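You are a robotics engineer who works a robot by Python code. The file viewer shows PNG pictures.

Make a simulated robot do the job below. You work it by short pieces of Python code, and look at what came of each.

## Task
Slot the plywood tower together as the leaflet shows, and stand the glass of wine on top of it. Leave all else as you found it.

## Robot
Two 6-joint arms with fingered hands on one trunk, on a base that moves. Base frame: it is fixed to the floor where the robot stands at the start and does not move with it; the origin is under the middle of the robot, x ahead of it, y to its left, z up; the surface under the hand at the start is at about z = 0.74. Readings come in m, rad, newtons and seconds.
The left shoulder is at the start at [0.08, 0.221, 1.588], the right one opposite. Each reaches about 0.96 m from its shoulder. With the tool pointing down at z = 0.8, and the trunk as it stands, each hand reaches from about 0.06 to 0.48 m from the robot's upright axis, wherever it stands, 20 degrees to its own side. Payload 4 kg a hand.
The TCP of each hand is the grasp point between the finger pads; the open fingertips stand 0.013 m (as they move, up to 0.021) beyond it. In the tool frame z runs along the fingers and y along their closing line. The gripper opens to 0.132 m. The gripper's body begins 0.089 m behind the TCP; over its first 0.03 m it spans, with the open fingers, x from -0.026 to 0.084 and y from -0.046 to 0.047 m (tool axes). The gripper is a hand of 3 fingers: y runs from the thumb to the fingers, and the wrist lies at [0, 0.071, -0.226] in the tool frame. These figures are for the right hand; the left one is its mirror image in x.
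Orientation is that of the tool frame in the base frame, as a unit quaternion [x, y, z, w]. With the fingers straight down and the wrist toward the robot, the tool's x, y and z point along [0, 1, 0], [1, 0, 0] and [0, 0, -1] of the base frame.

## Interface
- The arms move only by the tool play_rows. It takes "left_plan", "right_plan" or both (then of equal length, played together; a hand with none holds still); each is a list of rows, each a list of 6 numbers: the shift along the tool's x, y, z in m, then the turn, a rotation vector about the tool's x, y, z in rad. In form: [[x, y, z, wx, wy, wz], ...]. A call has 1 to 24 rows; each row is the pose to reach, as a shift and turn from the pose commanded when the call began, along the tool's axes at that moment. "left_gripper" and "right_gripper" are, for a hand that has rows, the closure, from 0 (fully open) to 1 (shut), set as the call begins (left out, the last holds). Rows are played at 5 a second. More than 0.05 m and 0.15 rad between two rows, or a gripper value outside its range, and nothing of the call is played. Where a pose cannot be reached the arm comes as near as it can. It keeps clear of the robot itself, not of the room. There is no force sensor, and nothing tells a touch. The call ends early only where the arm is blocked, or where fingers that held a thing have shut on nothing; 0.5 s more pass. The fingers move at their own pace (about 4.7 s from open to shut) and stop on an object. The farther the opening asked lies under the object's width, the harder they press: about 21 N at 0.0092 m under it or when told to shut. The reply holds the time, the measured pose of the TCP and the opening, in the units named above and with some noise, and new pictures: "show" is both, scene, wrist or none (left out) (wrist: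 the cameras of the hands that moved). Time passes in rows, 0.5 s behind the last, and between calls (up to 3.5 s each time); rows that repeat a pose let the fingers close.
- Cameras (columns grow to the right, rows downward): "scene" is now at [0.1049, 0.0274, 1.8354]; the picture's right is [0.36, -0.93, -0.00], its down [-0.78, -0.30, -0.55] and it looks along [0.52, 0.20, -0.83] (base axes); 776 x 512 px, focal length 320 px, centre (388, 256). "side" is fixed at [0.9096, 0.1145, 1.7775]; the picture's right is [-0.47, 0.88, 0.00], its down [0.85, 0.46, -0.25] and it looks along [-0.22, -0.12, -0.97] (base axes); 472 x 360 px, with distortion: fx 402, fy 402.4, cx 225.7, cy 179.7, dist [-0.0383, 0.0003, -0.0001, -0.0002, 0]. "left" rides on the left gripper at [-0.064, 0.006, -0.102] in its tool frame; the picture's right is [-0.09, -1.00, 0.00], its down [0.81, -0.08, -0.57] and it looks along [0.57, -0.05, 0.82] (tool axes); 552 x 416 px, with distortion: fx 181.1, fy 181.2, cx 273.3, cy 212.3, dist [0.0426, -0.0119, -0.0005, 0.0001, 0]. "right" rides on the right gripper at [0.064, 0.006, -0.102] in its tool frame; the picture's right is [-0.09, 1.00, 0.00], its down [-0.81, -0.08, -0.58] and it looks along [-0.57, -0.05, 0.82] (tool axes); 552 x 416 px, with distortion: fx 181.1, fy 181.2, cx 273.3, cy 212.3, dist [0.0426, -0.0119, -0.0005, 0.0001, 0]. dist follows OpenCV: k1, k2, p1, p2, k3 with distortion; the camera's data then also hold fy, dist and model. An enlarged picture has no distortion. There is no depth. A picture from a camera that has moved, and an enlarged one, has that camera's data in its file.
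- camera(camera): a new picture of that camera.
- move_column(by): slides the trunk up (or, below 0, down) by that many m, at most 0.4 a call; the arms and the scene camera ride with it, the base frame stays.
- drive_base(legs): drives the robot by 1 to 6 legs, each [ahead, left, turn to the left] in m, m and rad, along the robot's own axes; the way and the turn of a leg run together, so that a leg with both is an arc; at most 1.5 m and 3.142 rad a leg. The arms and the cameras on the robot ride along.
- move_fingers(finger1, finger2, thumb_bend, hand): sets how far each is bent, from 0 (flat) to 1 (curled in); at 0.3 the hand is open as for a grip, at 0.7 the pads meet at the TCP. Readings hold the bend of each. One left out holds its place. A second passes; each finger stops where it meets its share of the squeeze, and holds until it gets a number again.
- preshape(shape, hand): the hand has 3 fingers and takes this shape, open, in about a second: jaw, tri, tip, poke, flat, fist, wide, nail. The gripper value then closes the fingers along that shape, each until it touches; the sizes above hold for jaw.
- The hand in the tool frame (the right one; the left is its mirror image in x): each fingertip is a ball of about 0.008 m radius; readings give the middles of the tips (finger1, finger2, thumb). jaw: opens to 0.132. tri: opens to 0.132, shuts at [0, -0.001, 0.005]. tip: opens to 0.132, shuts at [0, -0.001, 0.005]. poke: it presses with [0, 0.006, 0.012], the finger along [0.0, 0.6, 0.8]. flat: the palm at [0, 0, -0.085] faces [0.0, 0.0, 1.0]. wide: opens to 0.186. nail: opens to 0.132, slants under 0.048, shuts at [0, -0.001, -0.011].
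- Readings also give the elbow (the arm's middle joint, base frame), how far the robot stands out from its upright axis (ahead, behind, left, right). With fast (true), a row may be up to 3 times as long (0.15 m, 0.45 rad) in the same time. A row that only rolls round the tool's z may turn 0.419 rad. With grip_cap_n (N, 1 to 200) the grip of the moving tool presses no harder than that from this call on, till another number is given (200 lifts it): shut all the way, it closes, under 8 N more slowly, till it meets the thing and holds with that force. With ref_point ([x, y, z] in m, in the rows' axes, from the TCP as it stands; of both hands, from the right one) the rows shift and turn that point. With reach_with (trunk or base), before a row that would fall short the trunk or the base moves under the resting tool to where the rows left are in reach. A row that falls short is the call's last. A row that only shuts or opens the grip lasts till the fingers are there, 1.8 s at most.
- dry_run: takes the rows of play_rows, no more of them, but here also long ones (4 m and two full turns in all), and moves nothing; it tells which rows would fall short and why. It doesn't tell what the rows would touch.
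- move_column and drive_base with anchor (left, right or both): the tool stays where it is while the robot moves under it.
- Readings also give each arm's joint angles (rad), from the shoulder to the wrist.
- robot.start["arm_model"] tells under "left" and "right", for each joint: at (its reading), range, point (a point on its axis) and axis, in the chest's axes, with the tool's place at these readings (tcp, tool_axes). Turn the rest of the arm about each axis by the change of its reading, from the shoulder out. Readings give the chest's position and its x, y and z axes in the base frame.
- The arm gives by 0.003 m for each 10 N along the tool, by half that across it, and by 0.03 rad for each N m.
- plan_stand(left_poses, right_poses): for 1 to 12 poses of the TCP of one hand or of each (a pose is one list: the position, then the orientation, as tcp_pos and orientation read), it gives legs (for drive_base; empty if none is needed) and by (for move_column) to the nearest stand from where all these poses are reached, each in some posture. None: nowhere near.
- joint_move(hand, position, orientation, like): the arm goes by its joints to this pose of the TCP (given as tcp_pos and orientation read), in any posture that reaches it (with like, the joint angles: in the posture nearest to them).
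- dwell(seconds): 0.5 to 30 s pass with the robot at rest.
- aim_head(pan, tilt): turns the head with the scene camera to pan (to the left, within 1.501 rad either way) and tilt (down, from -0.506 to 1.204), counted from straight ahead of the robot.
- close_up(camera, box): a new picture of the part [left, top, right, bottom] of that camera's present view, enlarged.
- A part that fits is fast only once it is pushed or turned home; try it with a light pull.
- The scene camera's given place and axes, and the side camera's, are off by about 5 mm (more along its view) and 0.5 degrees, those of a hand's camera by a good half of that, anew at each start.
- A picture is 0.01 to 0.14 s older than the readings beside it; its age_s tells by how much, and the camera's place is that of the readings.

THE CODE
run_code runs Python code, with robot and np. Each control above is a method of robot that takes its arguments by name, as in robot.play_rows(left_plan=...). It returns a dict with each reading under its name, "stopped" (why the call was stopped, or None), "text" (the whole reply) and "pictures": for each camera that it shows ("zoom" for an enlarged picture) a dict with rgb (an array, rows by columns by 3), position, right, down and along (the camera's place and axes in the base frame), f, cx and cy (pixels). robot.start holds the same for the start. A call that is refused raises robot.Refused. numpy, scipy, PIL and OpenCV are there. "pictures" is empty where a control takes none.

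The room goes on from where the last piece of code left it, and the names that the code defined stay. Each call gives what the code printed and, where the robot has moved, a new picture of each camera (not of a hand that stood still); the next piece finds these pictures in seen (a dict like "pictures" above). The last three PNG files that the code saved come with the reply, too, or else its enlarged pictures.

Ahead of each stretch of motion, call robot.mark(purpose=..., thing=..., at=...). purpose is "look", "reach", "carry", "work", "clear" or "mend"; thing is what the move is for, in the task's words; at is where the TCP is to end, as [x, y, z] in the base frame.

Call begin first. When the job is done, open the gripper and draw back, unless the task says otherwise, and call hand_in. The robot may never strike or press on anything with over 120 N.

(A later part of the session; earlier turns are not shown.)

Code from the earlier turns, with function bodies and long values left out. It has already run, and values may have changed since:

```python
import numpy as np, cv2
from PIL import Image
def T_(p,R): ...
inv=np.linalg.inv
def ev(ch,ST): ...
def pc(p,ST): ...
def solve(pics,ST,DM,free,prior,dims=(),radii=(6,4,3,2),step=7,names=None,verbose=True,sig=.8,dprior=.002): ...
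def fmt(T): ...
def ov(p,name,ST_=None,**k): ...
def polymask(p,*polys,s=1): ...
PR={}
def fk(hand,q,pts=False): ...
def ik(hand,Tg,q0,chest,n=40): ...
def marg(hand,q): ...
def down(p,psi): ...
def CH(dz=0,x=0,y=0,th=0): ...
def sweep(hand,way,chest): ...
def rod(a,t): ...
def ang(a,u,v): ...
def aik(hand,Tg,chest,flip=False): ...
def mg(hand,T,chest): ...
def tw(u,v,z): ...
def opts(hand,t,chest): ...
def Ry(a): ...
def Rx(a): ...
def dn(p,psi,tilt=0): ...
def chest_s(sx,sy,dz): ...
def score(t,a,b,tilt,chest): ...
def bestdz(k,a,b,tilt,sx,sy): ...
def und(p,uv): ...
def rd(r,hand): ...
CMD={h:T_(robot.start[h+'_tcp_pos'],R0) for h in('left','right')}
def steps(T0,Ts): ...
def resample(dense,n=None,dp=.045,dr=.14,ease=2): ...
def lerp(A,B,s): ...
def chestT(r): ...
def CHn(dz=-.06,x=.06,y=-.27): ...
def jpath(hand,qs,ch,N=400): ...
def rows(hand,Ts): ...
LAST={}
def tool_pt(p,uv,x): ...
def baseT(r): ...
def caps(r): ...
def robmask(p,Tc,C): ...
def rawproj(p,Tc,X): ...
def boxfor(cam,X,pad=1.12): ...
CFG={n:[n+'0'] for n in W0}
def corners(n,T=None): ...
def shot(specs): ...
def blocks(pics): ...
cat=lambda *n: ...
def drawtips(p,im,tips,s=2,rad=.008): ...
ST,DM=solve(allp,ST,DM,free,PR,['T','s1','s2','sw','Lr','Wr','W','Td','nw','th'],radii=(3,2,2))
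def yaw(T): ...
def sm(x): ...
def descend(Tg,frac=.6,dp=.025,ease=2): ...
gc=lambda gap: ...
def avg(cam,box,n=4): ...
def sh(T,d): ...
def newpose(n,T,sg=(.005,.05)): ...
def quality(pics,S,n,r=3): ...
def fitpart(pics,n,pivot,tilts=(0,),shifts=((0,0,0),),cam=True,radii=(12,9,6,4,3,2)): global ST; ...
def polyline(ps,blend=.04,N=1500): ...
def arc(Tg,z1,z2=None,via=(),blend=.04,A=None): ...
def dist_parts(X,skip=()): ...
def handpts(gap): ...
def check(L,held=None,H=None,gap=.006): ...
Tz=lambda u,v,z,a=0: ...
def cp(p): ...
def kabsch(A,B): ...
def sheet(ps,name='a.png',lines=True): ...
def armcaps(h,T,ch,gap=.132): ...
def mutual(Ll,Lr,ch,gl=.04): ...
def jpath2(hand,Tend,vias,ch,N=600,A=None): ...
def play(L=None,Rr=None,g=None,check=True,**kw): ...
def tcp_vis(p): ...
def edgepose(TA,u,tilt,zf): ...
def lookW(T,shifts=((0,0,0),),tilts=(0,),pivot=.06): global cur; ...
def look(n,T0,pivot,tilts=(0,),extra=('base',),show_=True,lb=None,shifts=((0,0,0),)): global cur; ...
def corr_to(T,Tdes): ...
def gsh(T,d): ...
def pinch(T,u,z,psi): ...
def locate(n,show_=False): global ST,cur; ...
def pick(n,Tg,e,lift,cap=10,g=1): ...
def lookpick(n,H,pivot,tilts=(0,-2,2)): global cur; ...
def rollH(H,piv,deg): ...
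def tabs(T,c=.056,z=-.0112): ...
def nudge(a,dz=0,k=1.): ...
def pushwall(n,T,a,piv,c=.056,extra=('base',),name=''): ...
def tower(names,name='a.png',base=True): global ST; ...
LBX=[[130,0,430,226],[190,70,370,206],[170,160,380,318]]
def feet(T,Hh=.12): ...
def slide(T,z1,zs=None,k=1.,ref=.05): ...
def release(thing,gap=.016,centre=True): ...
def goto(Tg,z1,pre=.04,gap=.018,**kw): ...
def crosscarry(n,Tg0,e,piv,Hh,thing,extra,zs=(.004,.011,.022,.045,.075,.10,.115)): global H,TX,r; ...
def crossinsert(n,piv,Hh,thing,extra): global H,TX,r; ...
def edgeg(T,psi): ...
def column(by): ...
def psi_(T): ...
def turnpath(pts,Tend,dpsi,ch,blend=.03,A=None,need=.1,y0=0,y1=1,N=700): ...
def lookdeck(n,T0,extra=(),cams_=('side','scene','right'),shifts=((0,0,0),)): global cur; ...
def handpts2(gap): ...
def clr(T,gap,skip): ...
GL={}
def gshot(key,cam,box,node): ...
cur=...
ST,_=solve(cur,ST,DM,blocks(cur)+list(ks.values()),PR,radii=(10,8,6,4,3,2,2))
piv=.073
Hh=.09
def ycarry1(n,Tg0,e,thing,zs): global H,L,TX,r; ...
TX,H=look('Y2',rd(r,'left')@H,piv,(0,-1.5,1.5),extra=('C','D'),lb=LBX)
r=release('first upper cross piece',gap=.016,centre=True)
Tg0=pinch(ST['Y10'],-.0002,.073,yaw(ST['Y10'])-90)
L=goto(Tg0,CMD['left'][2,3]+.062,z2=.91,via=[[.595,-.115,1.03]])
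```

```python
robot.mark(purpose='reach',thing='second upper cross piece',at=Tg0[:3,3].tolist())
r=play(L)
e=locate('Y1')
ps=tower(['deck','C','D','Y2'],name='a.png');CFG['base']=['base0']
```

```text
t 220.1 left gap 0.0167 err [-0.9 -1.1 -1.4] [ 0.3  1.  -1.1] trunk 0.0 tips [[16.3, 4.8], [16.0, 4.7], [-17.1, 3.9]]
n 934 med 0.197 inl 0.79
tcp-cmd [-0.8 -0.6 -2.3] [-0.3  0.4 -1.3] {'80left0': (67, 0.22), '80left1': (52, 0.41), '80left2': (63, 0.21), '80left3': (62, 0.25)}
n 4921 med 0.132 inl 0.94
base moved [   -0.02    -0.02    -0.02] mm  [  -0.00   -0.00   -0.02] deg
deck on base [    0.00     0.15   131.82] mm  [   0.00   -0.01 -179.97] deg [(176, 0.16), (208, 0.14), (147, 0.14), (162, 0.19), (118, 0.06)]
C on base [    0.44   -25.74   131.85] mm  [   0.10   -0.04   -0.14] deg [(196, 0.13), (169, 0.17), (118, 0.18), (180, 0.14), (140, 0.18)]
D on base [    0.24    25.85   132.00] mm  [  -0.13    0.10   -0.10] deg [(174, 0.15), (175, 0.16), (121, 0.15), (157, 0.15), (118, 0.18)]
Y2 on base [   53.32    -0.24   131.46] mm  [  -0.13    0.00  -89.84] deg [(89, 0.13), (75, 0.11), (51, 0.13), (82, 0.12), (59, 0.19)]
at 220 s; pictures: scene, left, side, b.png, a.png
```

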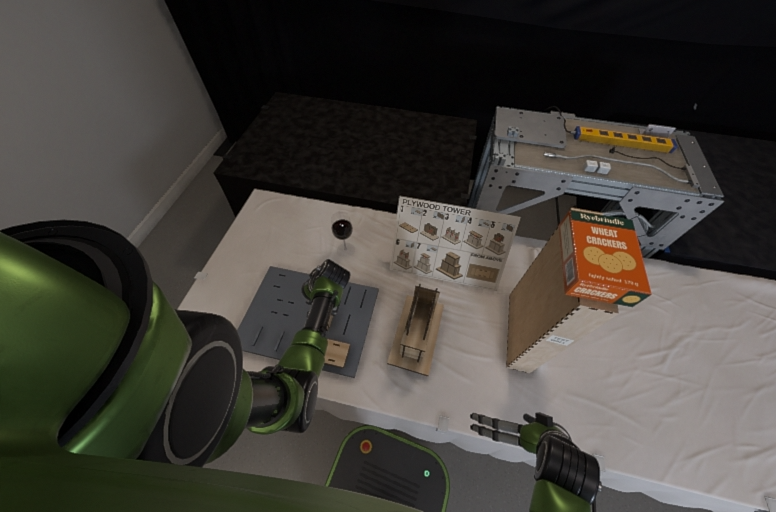

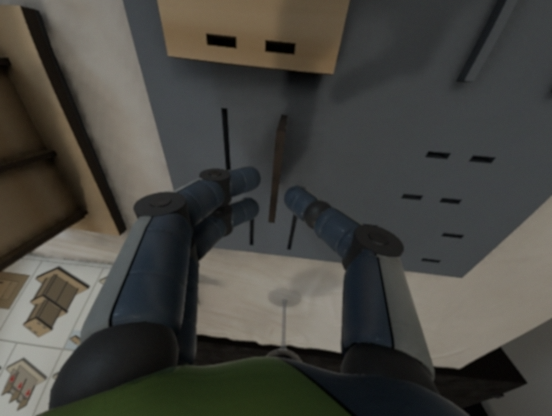

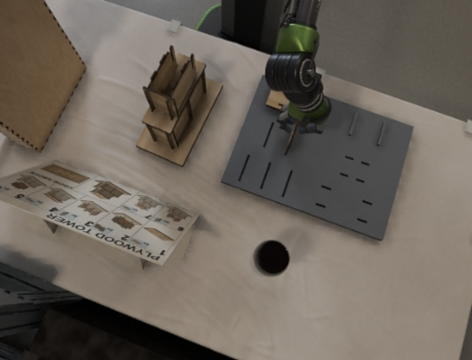

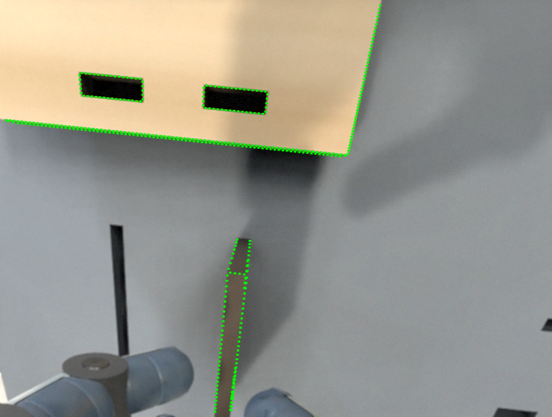

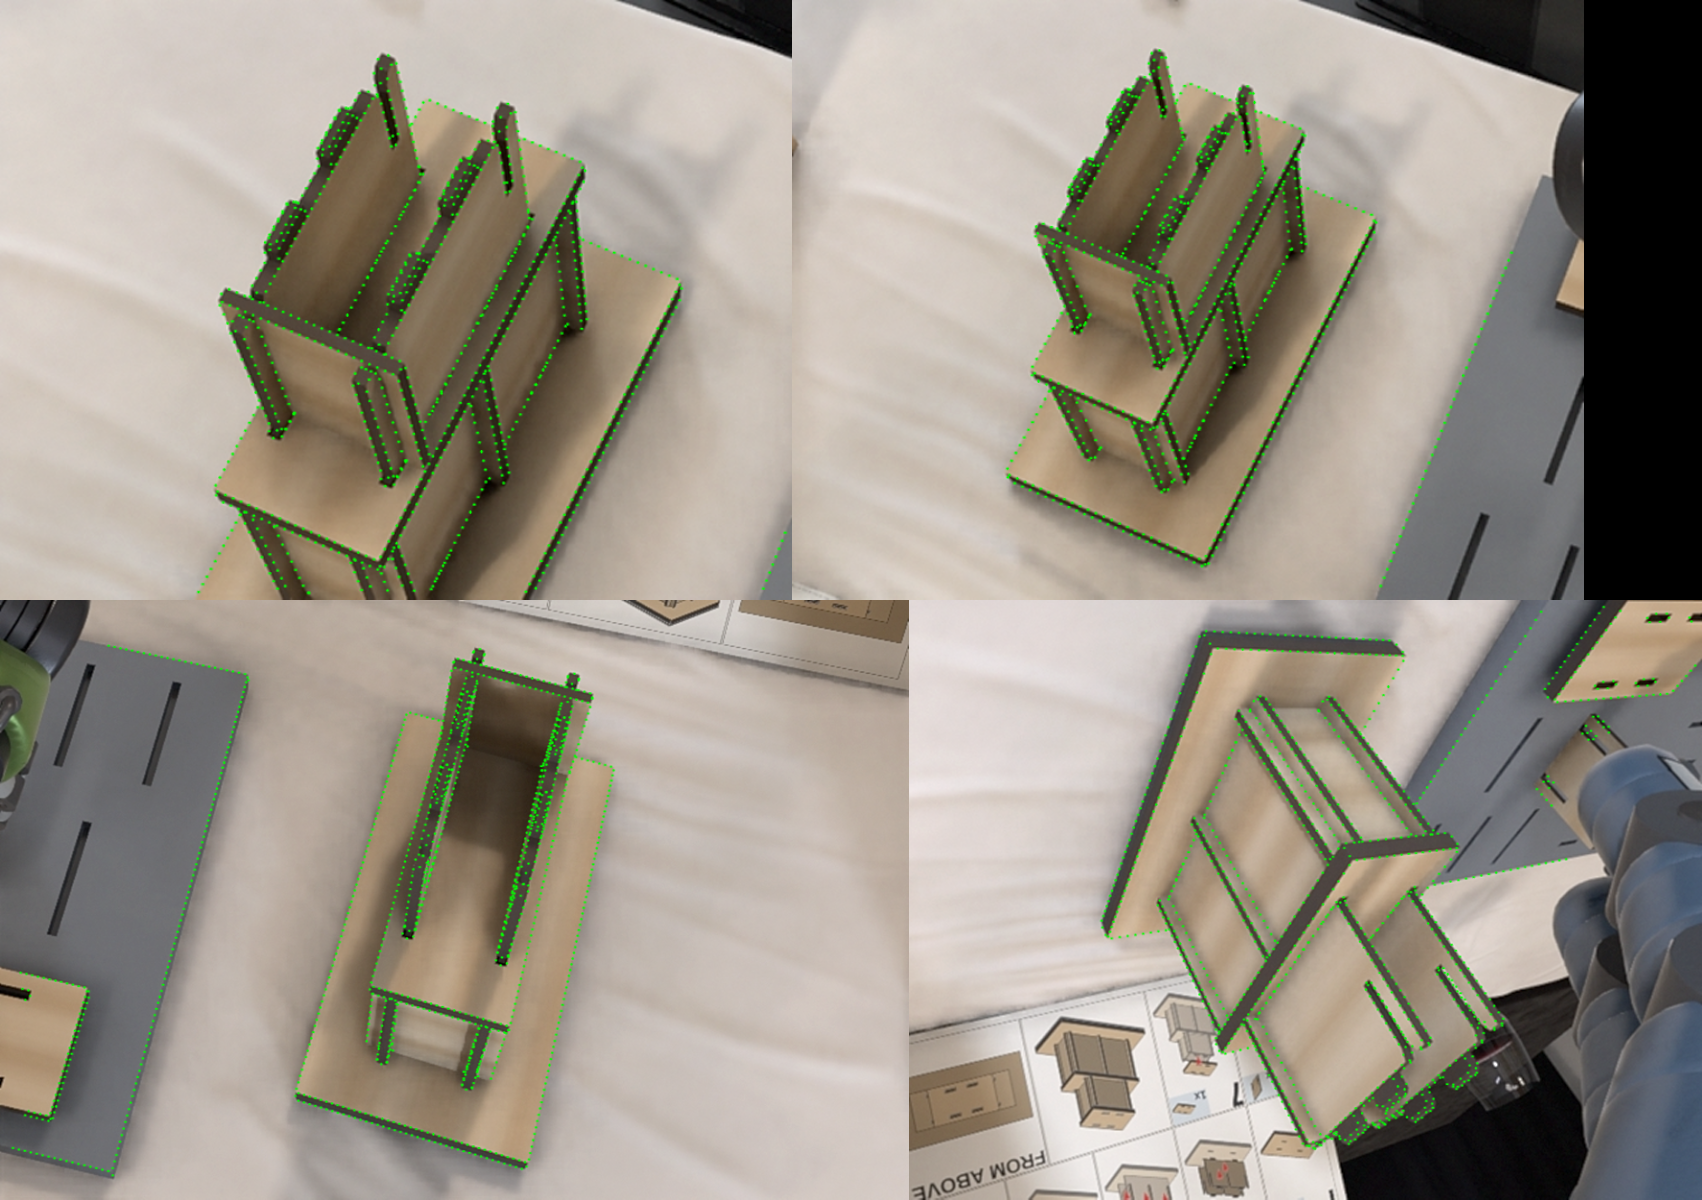

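```python
goal=ST['base0']@Tz(-.0527,.0002,.132,-90)
ycarry1('Y1',Tg0,e*[0,1,.5],'second upper cross piece',(.004,.011,.022,.045,.075,.10,.115))
gshot('l82','left',[210,250,360,375],cur[0]['chain'][1]);
```

```text
t 221.7 left gap 0.0167 err [-0.2 -1.4 -1.2] [ 4.3  1.1 -5. ] trunk 0.0 tips [[16.3, 4.8], [16.0, 4.7], [-17.1, 3.9]]
t 223.2 left gap 0.0023 err [ 0.  -1.1 -1.2] [ 4.3  1.1 -3. ] trunk 0.0 tips [[8.9, 4.7], [9.3, 4.8], [-10.4, 4.3]]
t 225.1 left gap 0.0025 err [ 0.9 -1.8 -1. ] [ 4.3  1.1 -3. ] trunk 0.0 tips [[8.9, 4.7], [9.3, 4.8], [-10.4, 4.3]]
q [165, 160, 138] of 234
n 1724 med 0.165 inl 0.87
Y1 [  507.18    96.09   863.86] mm  [   0.85   -0.71    6.28] deg [0.29 0.06 0.25 0.77 3.33 0.73]
{'82left0': (75, 0.17), '82left1': (89, 0.18), '82left2': (74, 0.24), '82side3': (87, 0.27)}
tcp-cmd [ 0.3 -1.2 -1.3] [ 2.4 -1.2 -2.3]
in hand [    0.05    -6.48    76.56] mm  [-174.78    0.55    0.93] deg 
planned [    0.19    -6.11    77.01] mm  [-175.83   -0.01   -0.00] deg
15 rows; clear mm 161top/92top 177top/108top 186D/128top 167D/143top 153D/159top 137D/139D 126D/111D 116D/83D 109D/58D 99D/36D 93D/23D 87D/23D 86D/28C 77D/22C 64C/9D | min joint margin 0.35
at 225 s; pictures: scene, left, side, a.png
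```

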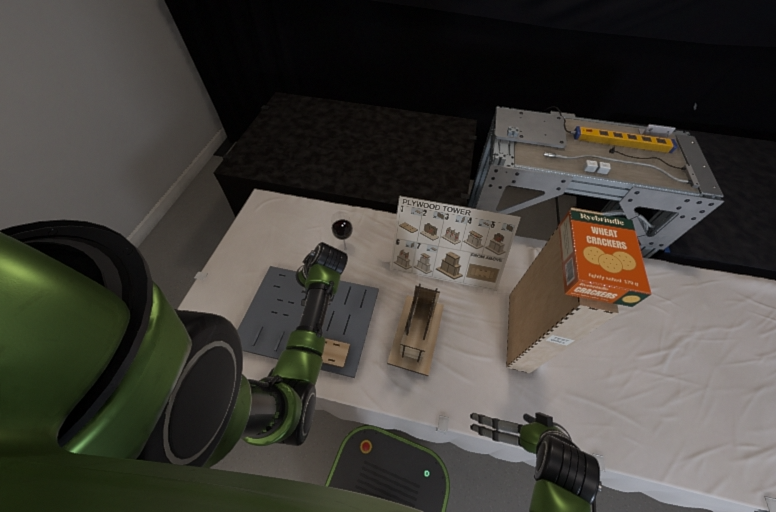

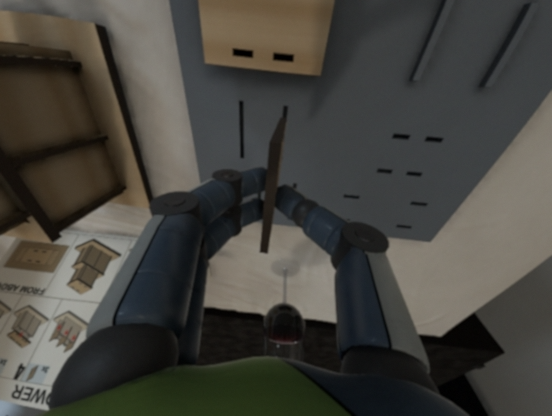

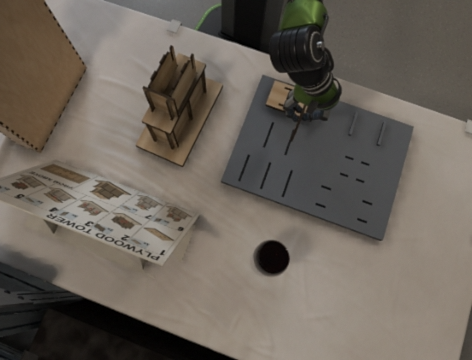

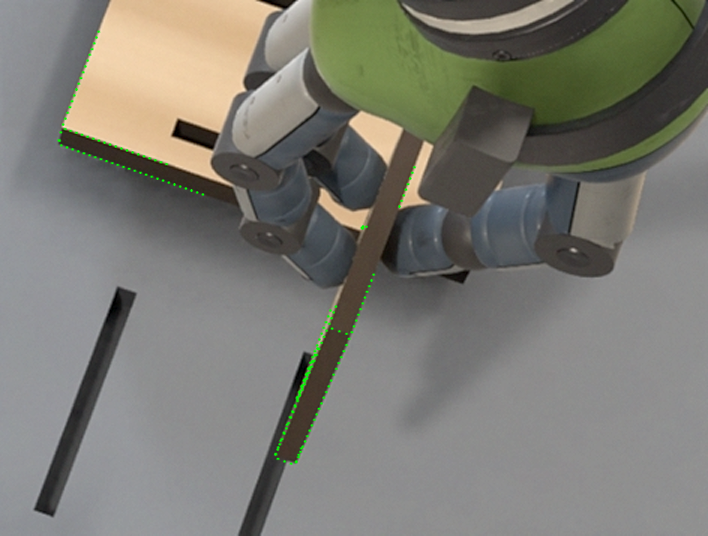

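```python
r=play(L)
TX,H=look('Y1',rd(r,'left')@H,piv,(0,-1.5,1.5),extra=('C','D'),lb=LBX);a=feet(TX,Hh)
```

```text
t 228.6 left gap 0.002 err [ 2.1 -1.6 -0.7] [-2.7 -2.   4.2] trunk 0.0 tips [[9.1, 6.0], [9.3, 4.8], [-10.4, 4.3]]
q [262, 262, 261] of 333
n 3574 med 0.179 inl 0.88
Y1 [  523.19  -209.13   990.50] mm  [   0.27   -1.41  -85.47] deg [0.1  0.07 0.12 0.69 1.33 0.68]
{'83left0': (52, 0.27), '83left1': (92, 0.17), '83left2': (74, 0.29), '83side3': (64, 0.33), '83scene4': (1, 1.02), '83right5': (168, 0.16)}
tcp-cmd [ 0.9 -1.  -1.3] [-2.1 -2.2  2.8]
in hand [    1.64    -7.08    76.20] mm  [-174.33    1.88    0.41] deg
to goal [    2.86     1.24    97.99] mm  [   0.28   -1.41    0.79] deg
slot mouths [[2.87, 0.88, 7.35], [2.85, 1.6, 8.63]] top [0.66 0.78]
at 229 s; pictures: scene, left, side, a.png
```

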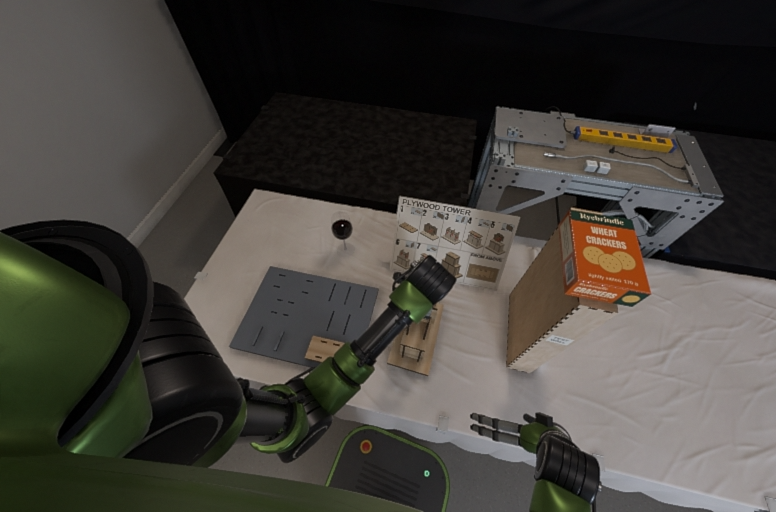

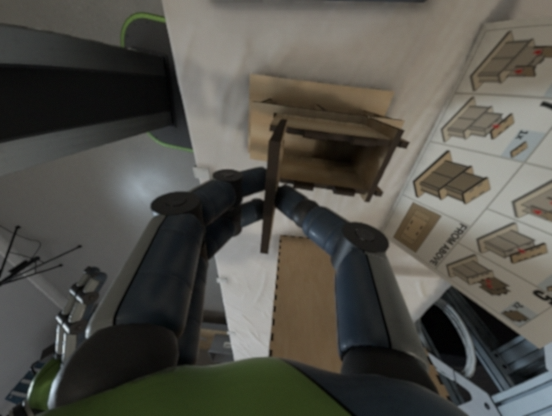

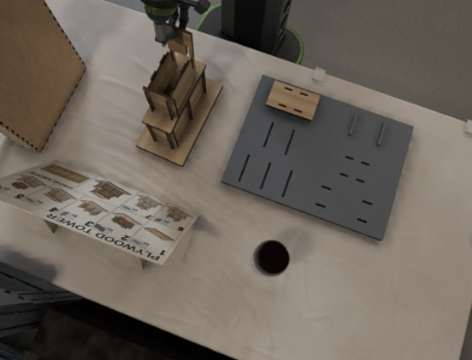

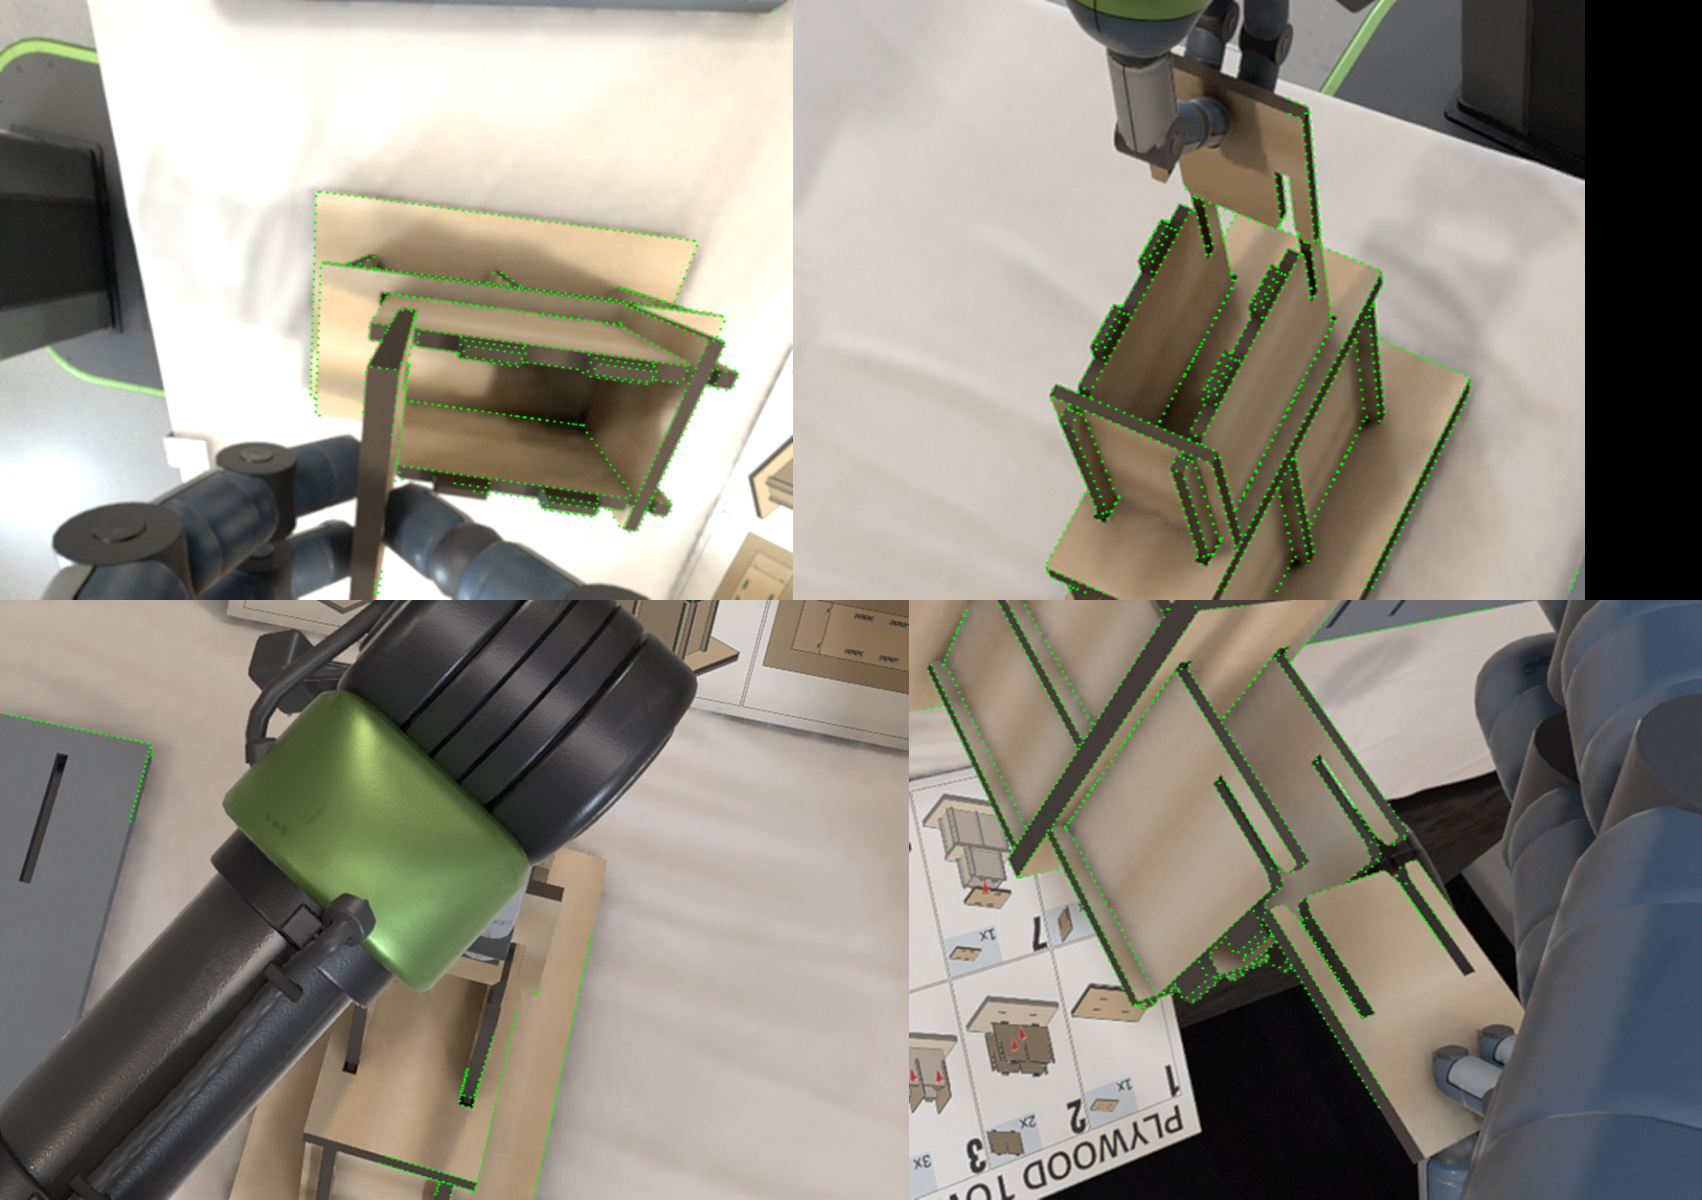

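```python
crossinsert('Y1',piv,Hh,'second upper cross piece',('C','D'))
sheet(cur)
```

```text
slot mouths [[2.87, 0.88, 7.35], [2.85, 1.6, 8.63]] top [0.66 0.78]
t 229.3 left gap 0.002 err [ 1.5 -1.5  0.1] [-3.9  2.4  1.5] trunk 0.0 tips [[9.1, 6.0], [9.3, 4.8], [-10.4, 4.3]]
q [280, 280, 280] of 367
n 3682 med 0.18 inl 0.88
Y1 [  521.31  -206.87   986.31] mm  [  -0.50   -0.32  -86.39] deg [0.08 0.05 0.12 0.63 1.12 0.64]
{'84left0': (65, 0.27), '84left1': (99, 0.16), '84left2': (87, 0.19), '84side3': (62, 0.48), '84right5': (179, 0.2)}
tcp-cmd [ 0.9 -1.  -0.1] [-4.9  1.1  3.2]
in hand [    1.92    -6.87    76.19] mm  [-174.61    2.03    0.58] deg
to goal [    0.50    -0.49    93.80] mm  [  -0.50   -0.32   -0.12] deg
slot mouths [[0.5, -0.43, 3.65], [0.49, -0.54, 3.94]] top [0.   0.29]
t 230.8 left gap 0.002 err [ 0.8 -1.2  0.4] [-2.3  1.   4.3] trunk 0.0 tips [[9.1, 6.0], [9.3, 4.8], [-10.4, 4.3]]
q [245, 242, 242] of 329
n 3500 med 0.223 inl 0.86
Y1 [  521.32  -205.67   958.23] mm  [  -0.00   -0.27  -86.52] deg [0.09 0.06 0.11 0.71 1.62 0.65]
{'85left0': (55, 0.24), '85left1': (90, 0.22), '85left2': (76, 0.33), '85side3': (57, 0.17), '85right5': (167, 0.12)}
tcp-cmd [-0.2 -0.2  0.4] [-1.9  1.7  1.6]
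in hand [    2.20    -7.57    75.89] mm  [-174.09    2.16    0.64] deg
to goal [   -0.70    -0.40    65.72] mm  [  -0.00   -0.27   -0.26] deg
slot mouths [[-0.7, -0.28, -24.4], [-0.71, -0.51, -24.16]] top [-1.12 -0.39]
t 232.3 left gap 0.002 err [-0.8 -0.7  0. ] [-2.4  3.8  4.3] trunk 0.0 tips [[9.1, 6.0], [9.3, 4.8], [-10.4, 4.3]]
q [251, 205, 158] of 328
n 3701 med 0.19 inl 0.87
Y1 [  521.53  -206.51   917.92] mm  [  -0.05   -0.11  -86.27] deg [0.08 0.06 0.11 0.72 1.14 0.61]
{'86left0': (59, 0.25), '86left1': (90, 0.13), '86left2': (89, 0.23), '86side3': (49, 0.17), '86right5': (157, 0.13)}
tcp-cmd [-0.2 -0.3 -0.1] [-1.8  2.4  1.9]
in hand [    1.85    -7.56    75.93] mm  [-174.11    2.02    0.39] deg
to goal [    0.14    -0.23    25.41] mm  [  -0.04   -0.10   -0.00] deg
slot mouths [[0.14, -0.23, -64.63], [0.14, -0.24, -64.54]] top [-0.02 -0.17]
t 233.7 left gap 0.0022 err [ 1.3 -1.9  4.2] [-0.9 -0.4  4.2] trunk 0.0 tips [[9.1, 6.0], [9.3, 4.8], [-10.4, 4.3]]
q [142, 130, 129] of 271
n 2864 med 0.316 inl 0.7
Y1 [  522.54  -206.47   899.72] mm  [  -0.04    0.02  -86.69] deg [0.08 0.07 0.23 0.85 1.09 0.86]
{'87left0': (44, 0.51), '87left1': (68, 0.22), '87left2': (61, 1.03), '87side3': (44, 0.55), '87right5': (112, 0.18)}
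tcp-cmd [ 0.4 -2.1  2.6] [ 1.3 -0.1  1.7]
in hand [   -0.12    -6.95    67.55] mm  [-174.23    2.02    0.79] deg
to goal [    0.16     0.77     7.20] mm  [  -0.03    0.03   -0.42] deg
slot mouths [[0.16, 0.96, -82.78], [0.16, 0.58, -82.81]] top [0.2  0.82]
at 234 s; pictures: scene, left, side, a.png
```

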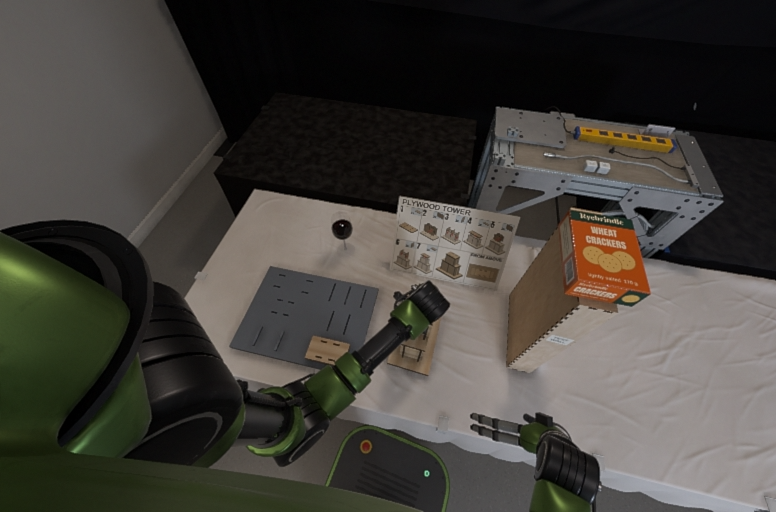

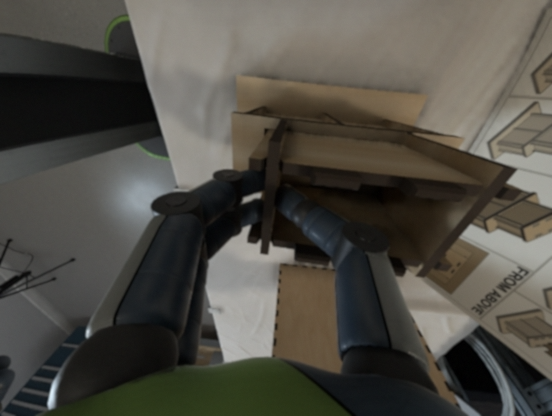

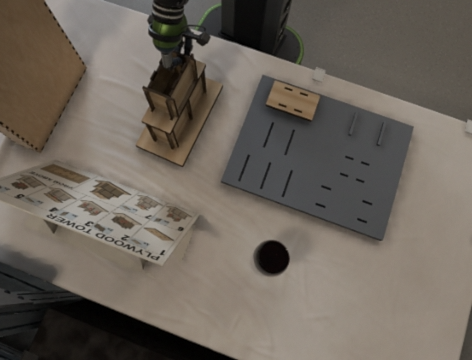

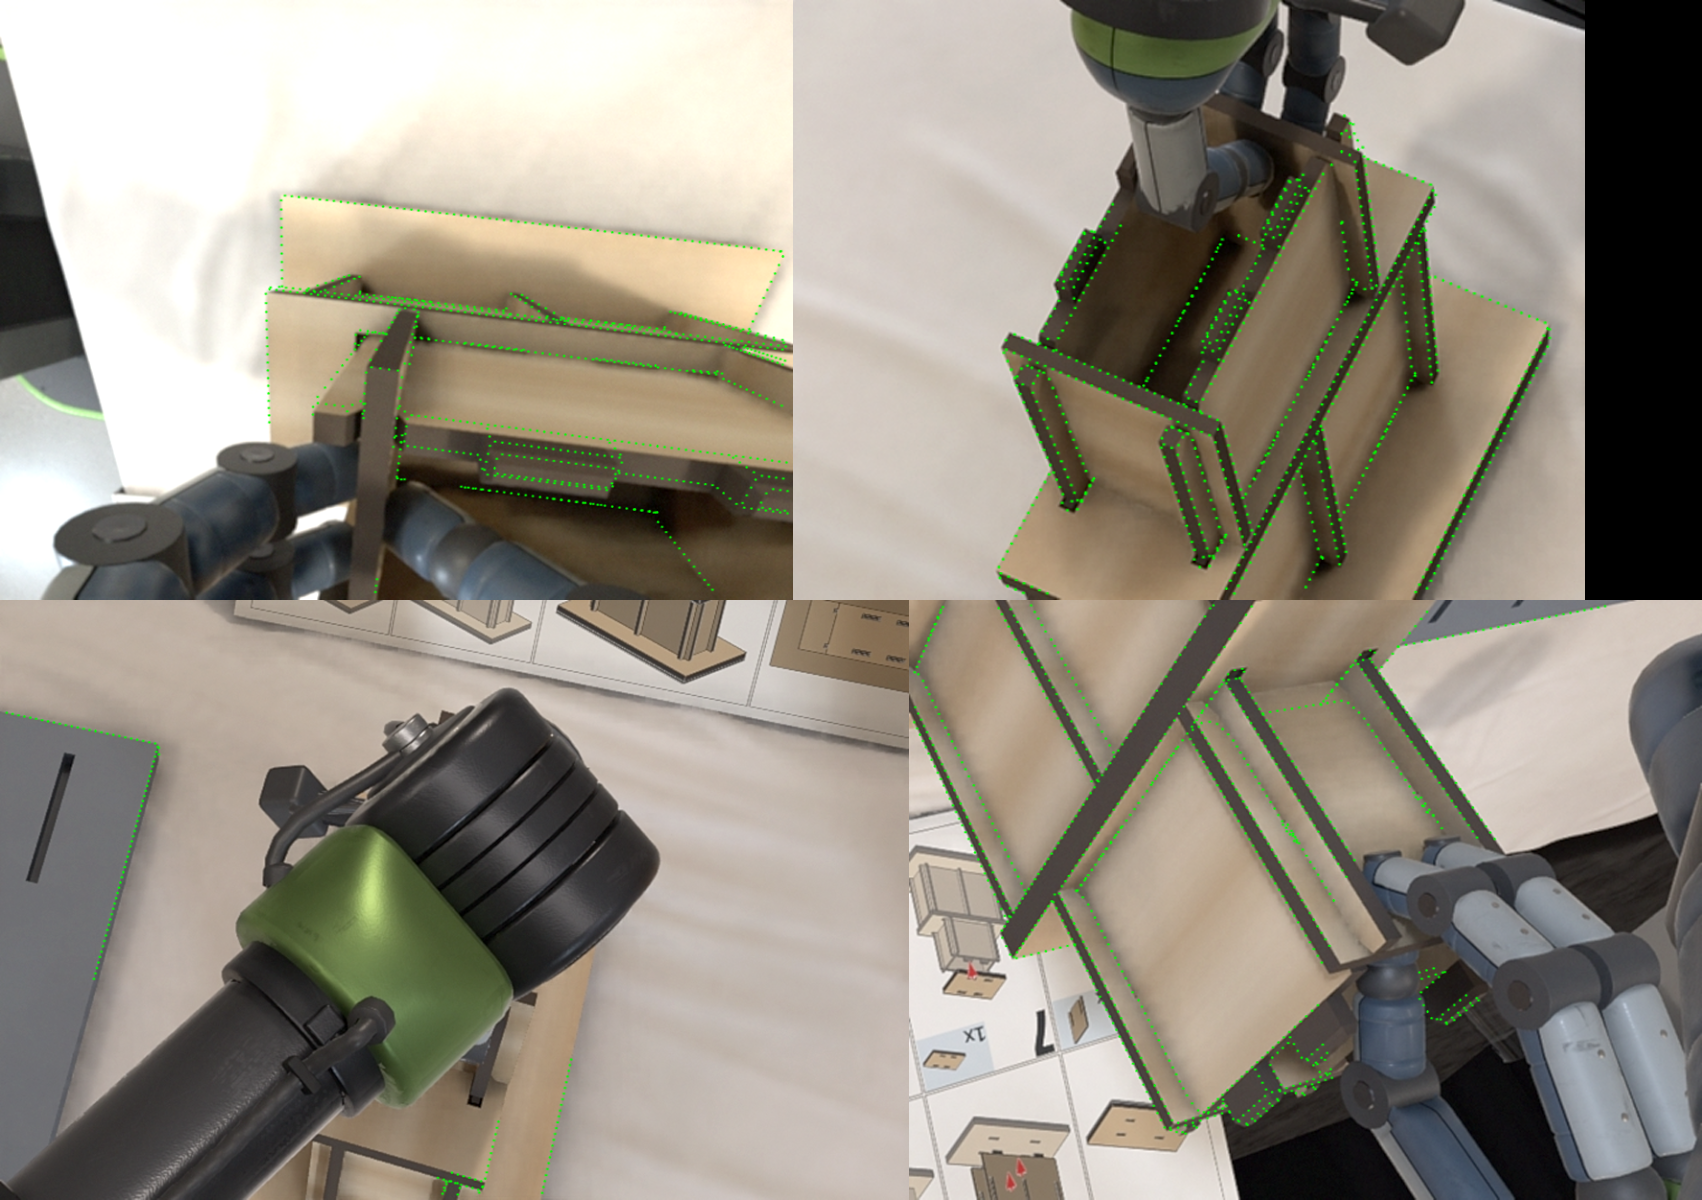

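```python
B0=ST['base0'];lean=B0@Tz(0,0,.132)@T_([0,0,0],Rx(np.radians(1.2)))@Tz(0,0,-.132)@inv(B0)
old={n:list(CFG[n]) for n in('C','D','Y2','deck')}
ks={n:newpose(n,lean@ev(CFG[n],ST),[.001,.001,.001,.03,.03,.01]) for n in('C','D','Y2')}
ks['Y1']=newpose('Y1',lean@goal,[.001,.001,.004,.03,.03,.01]);ks['deck']=newpose('deck',ev(CFG['deck'],ST),[.001,.001,.001,.01,.01,.01])
X=cat('D','deck','C')
cur=shot([('left',[200,40,530,290]),('side',X),('right',X),('right',cat('C','D','Y1')),('right',cat('base','C','D')),('side',cat('base','D'))])
ST,_=solve(cur,ST,DM,blocks(cur)+list(ks.values()),PR,radii=(8,6,4,3,2,2))
for n,k in ks.items(): print(k,fmt(inv(ST['base0'])@ST[k]),[v for a,v in solve.stat.items() if a[1]==n])
print(fmt(inv(tcp_vis(cur[0]))@ST[ks['Y1']]))
sheet(cur[:4])
```

```text
n 3784 med 0.146 inl 0.92
C_88 [    0.48   -26.36   131.81] mm  [   0.10   -0.07    0.07] deg [(75, 0.3), (71, 0.19), (104, 0.1), (119, 0.11), (55, 0.19), (52, 0.2)]
D_88 [    0.12    25.13   131.92] mm  [  -0.12    0.13    0.06] deg [(226, 0.3), (104, 0.19), (63, 0.11), (70, 0.11), (35, 0.21), (77, 0.19)]
Y2_88 [   53.46    -0.74   131.29] mm  [   0.04    0.02  -89.88] deg [(119, 0.14), (58, 0.13), (66, 0.18), (76, 0.13), (41, 0.26), (42, 0.16)]
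Y1_88 [  -52.27    -0.75   131.74] mm  [   0.08    0.06  -89.95] deg [(47, 0.42), (26, 0.18), (74, 0.07), (84, 0.07), (46, 0.12), (21, 0.15)]
deck_88 [   -0.09    -0.34   131.80] mm  [  -0.03    0.01 -179.96] deg [(137, 0.2), (132, 0.15), (132, 0.13), (111, 0.17), (78, 0.06), (101, 0.15)]
[    1.52    -7.37    75.13] mm  [-174.15    1.84    0.32] deg
at 234 s; pictures: a.png
```

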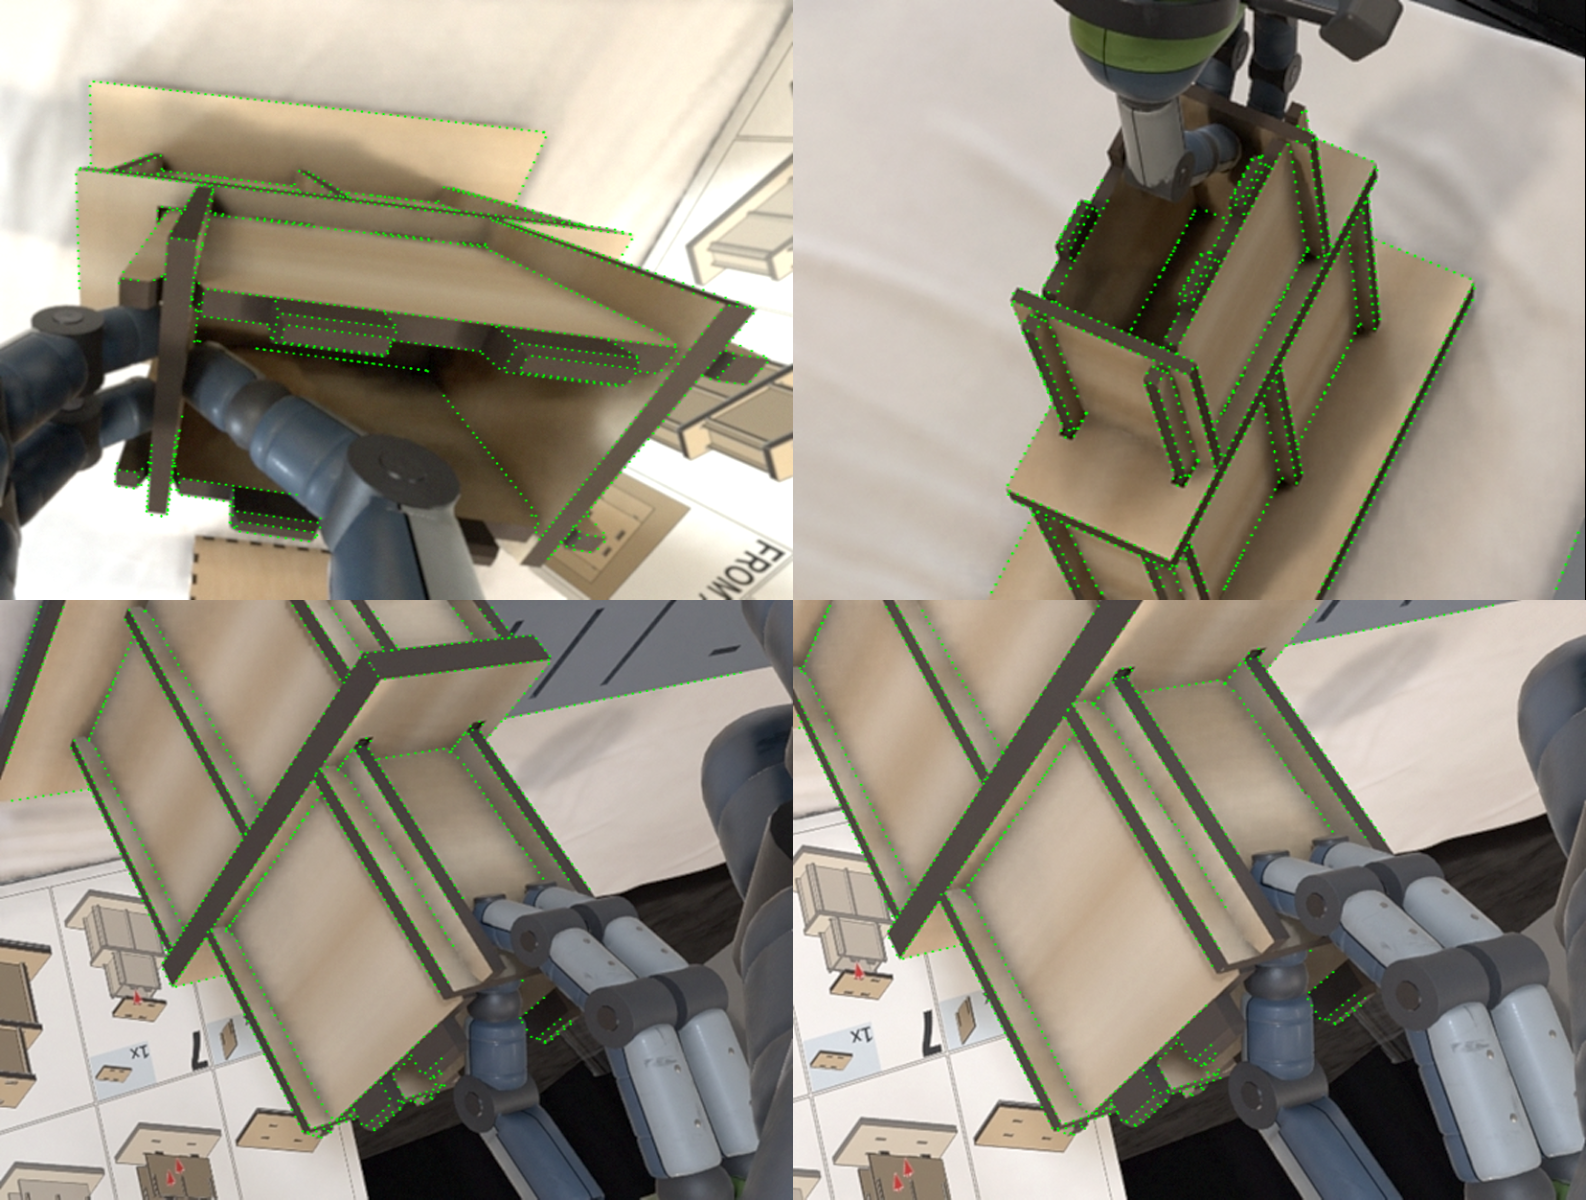

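```python
ch=chestT(LAST['r'])
for psi in(7.44,-172.56):
    Tg=edgeg(ST['top0'],psi)
    print(psi,[aik('left',sh(Tg,[0,0,z]),ch).round(2).tolist() for z in(0,.04,.1)])
gT=ST['base0']@Tz(0,0,.234)
for psi in(93.7,-86.3):
    Tg=edgeg(gT,psi);print(psi,[aik('left',sh(Tg,[0,0,z]),ch).round(2).tolist() for z in(0,.04)])
print(list(GL))
W=Image.new('RGB',(1656,1248))
for i,k in enumerate(('l59','l57','l74','l82')):
    im=Image.fromarray(np.clip((GL[k]['rgb']/255.)**.6*300,0,255).astype('uint8')).resize((828,624),Image.LANCZOS);W.paste(im,(i%2*828,i//2*624));print(k,GL[k]['rgb'].shape)
W.save('a.png')
```

```text
7.44 [[0.33, 0.11, 0.0, 0.9, -0.12, -1.69, -0.16], [0.33, 0.03, 0.0, 1.14, -0.13, -1.85, -0.18], [0.33, -0.04, 0.0, 1.41, -0.14, -2.05, -0.21]]
-172.56 [[0.45, -0.25, 0.0, 1.28, 0.5, -0.42, 2.44], [0.45, -0.32, 0.0, 1.47, 0.39, -0.53, 2.56], [0.44, -0.39, 0.0, 1.71, 0.31, -0.69, 2.66]]
93.7 [[-0.19, 0.16, 0.0, 1.5, 0.66, -1.48, 1.83], [-0.19, 0.16, 0.0, 1.61, 0.66, -1.57, 1.9]]
-86.3 [[-0.46, 0.31, 0.0, 1.3, -0.62, -1.93, -1.17], [-0.46, 0.31, 0.0, 1.42, -0.65, -2.02, -1.24]]
['l57', 'l59', 'l65', 'l72', 'l74', 'l82']
l59 (417, 552, 3)
l57 (417, 552, 3)
l74 (417, 552, 3)
l82 (417, 552, 3)
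at 234 s; pictures: a.png
```

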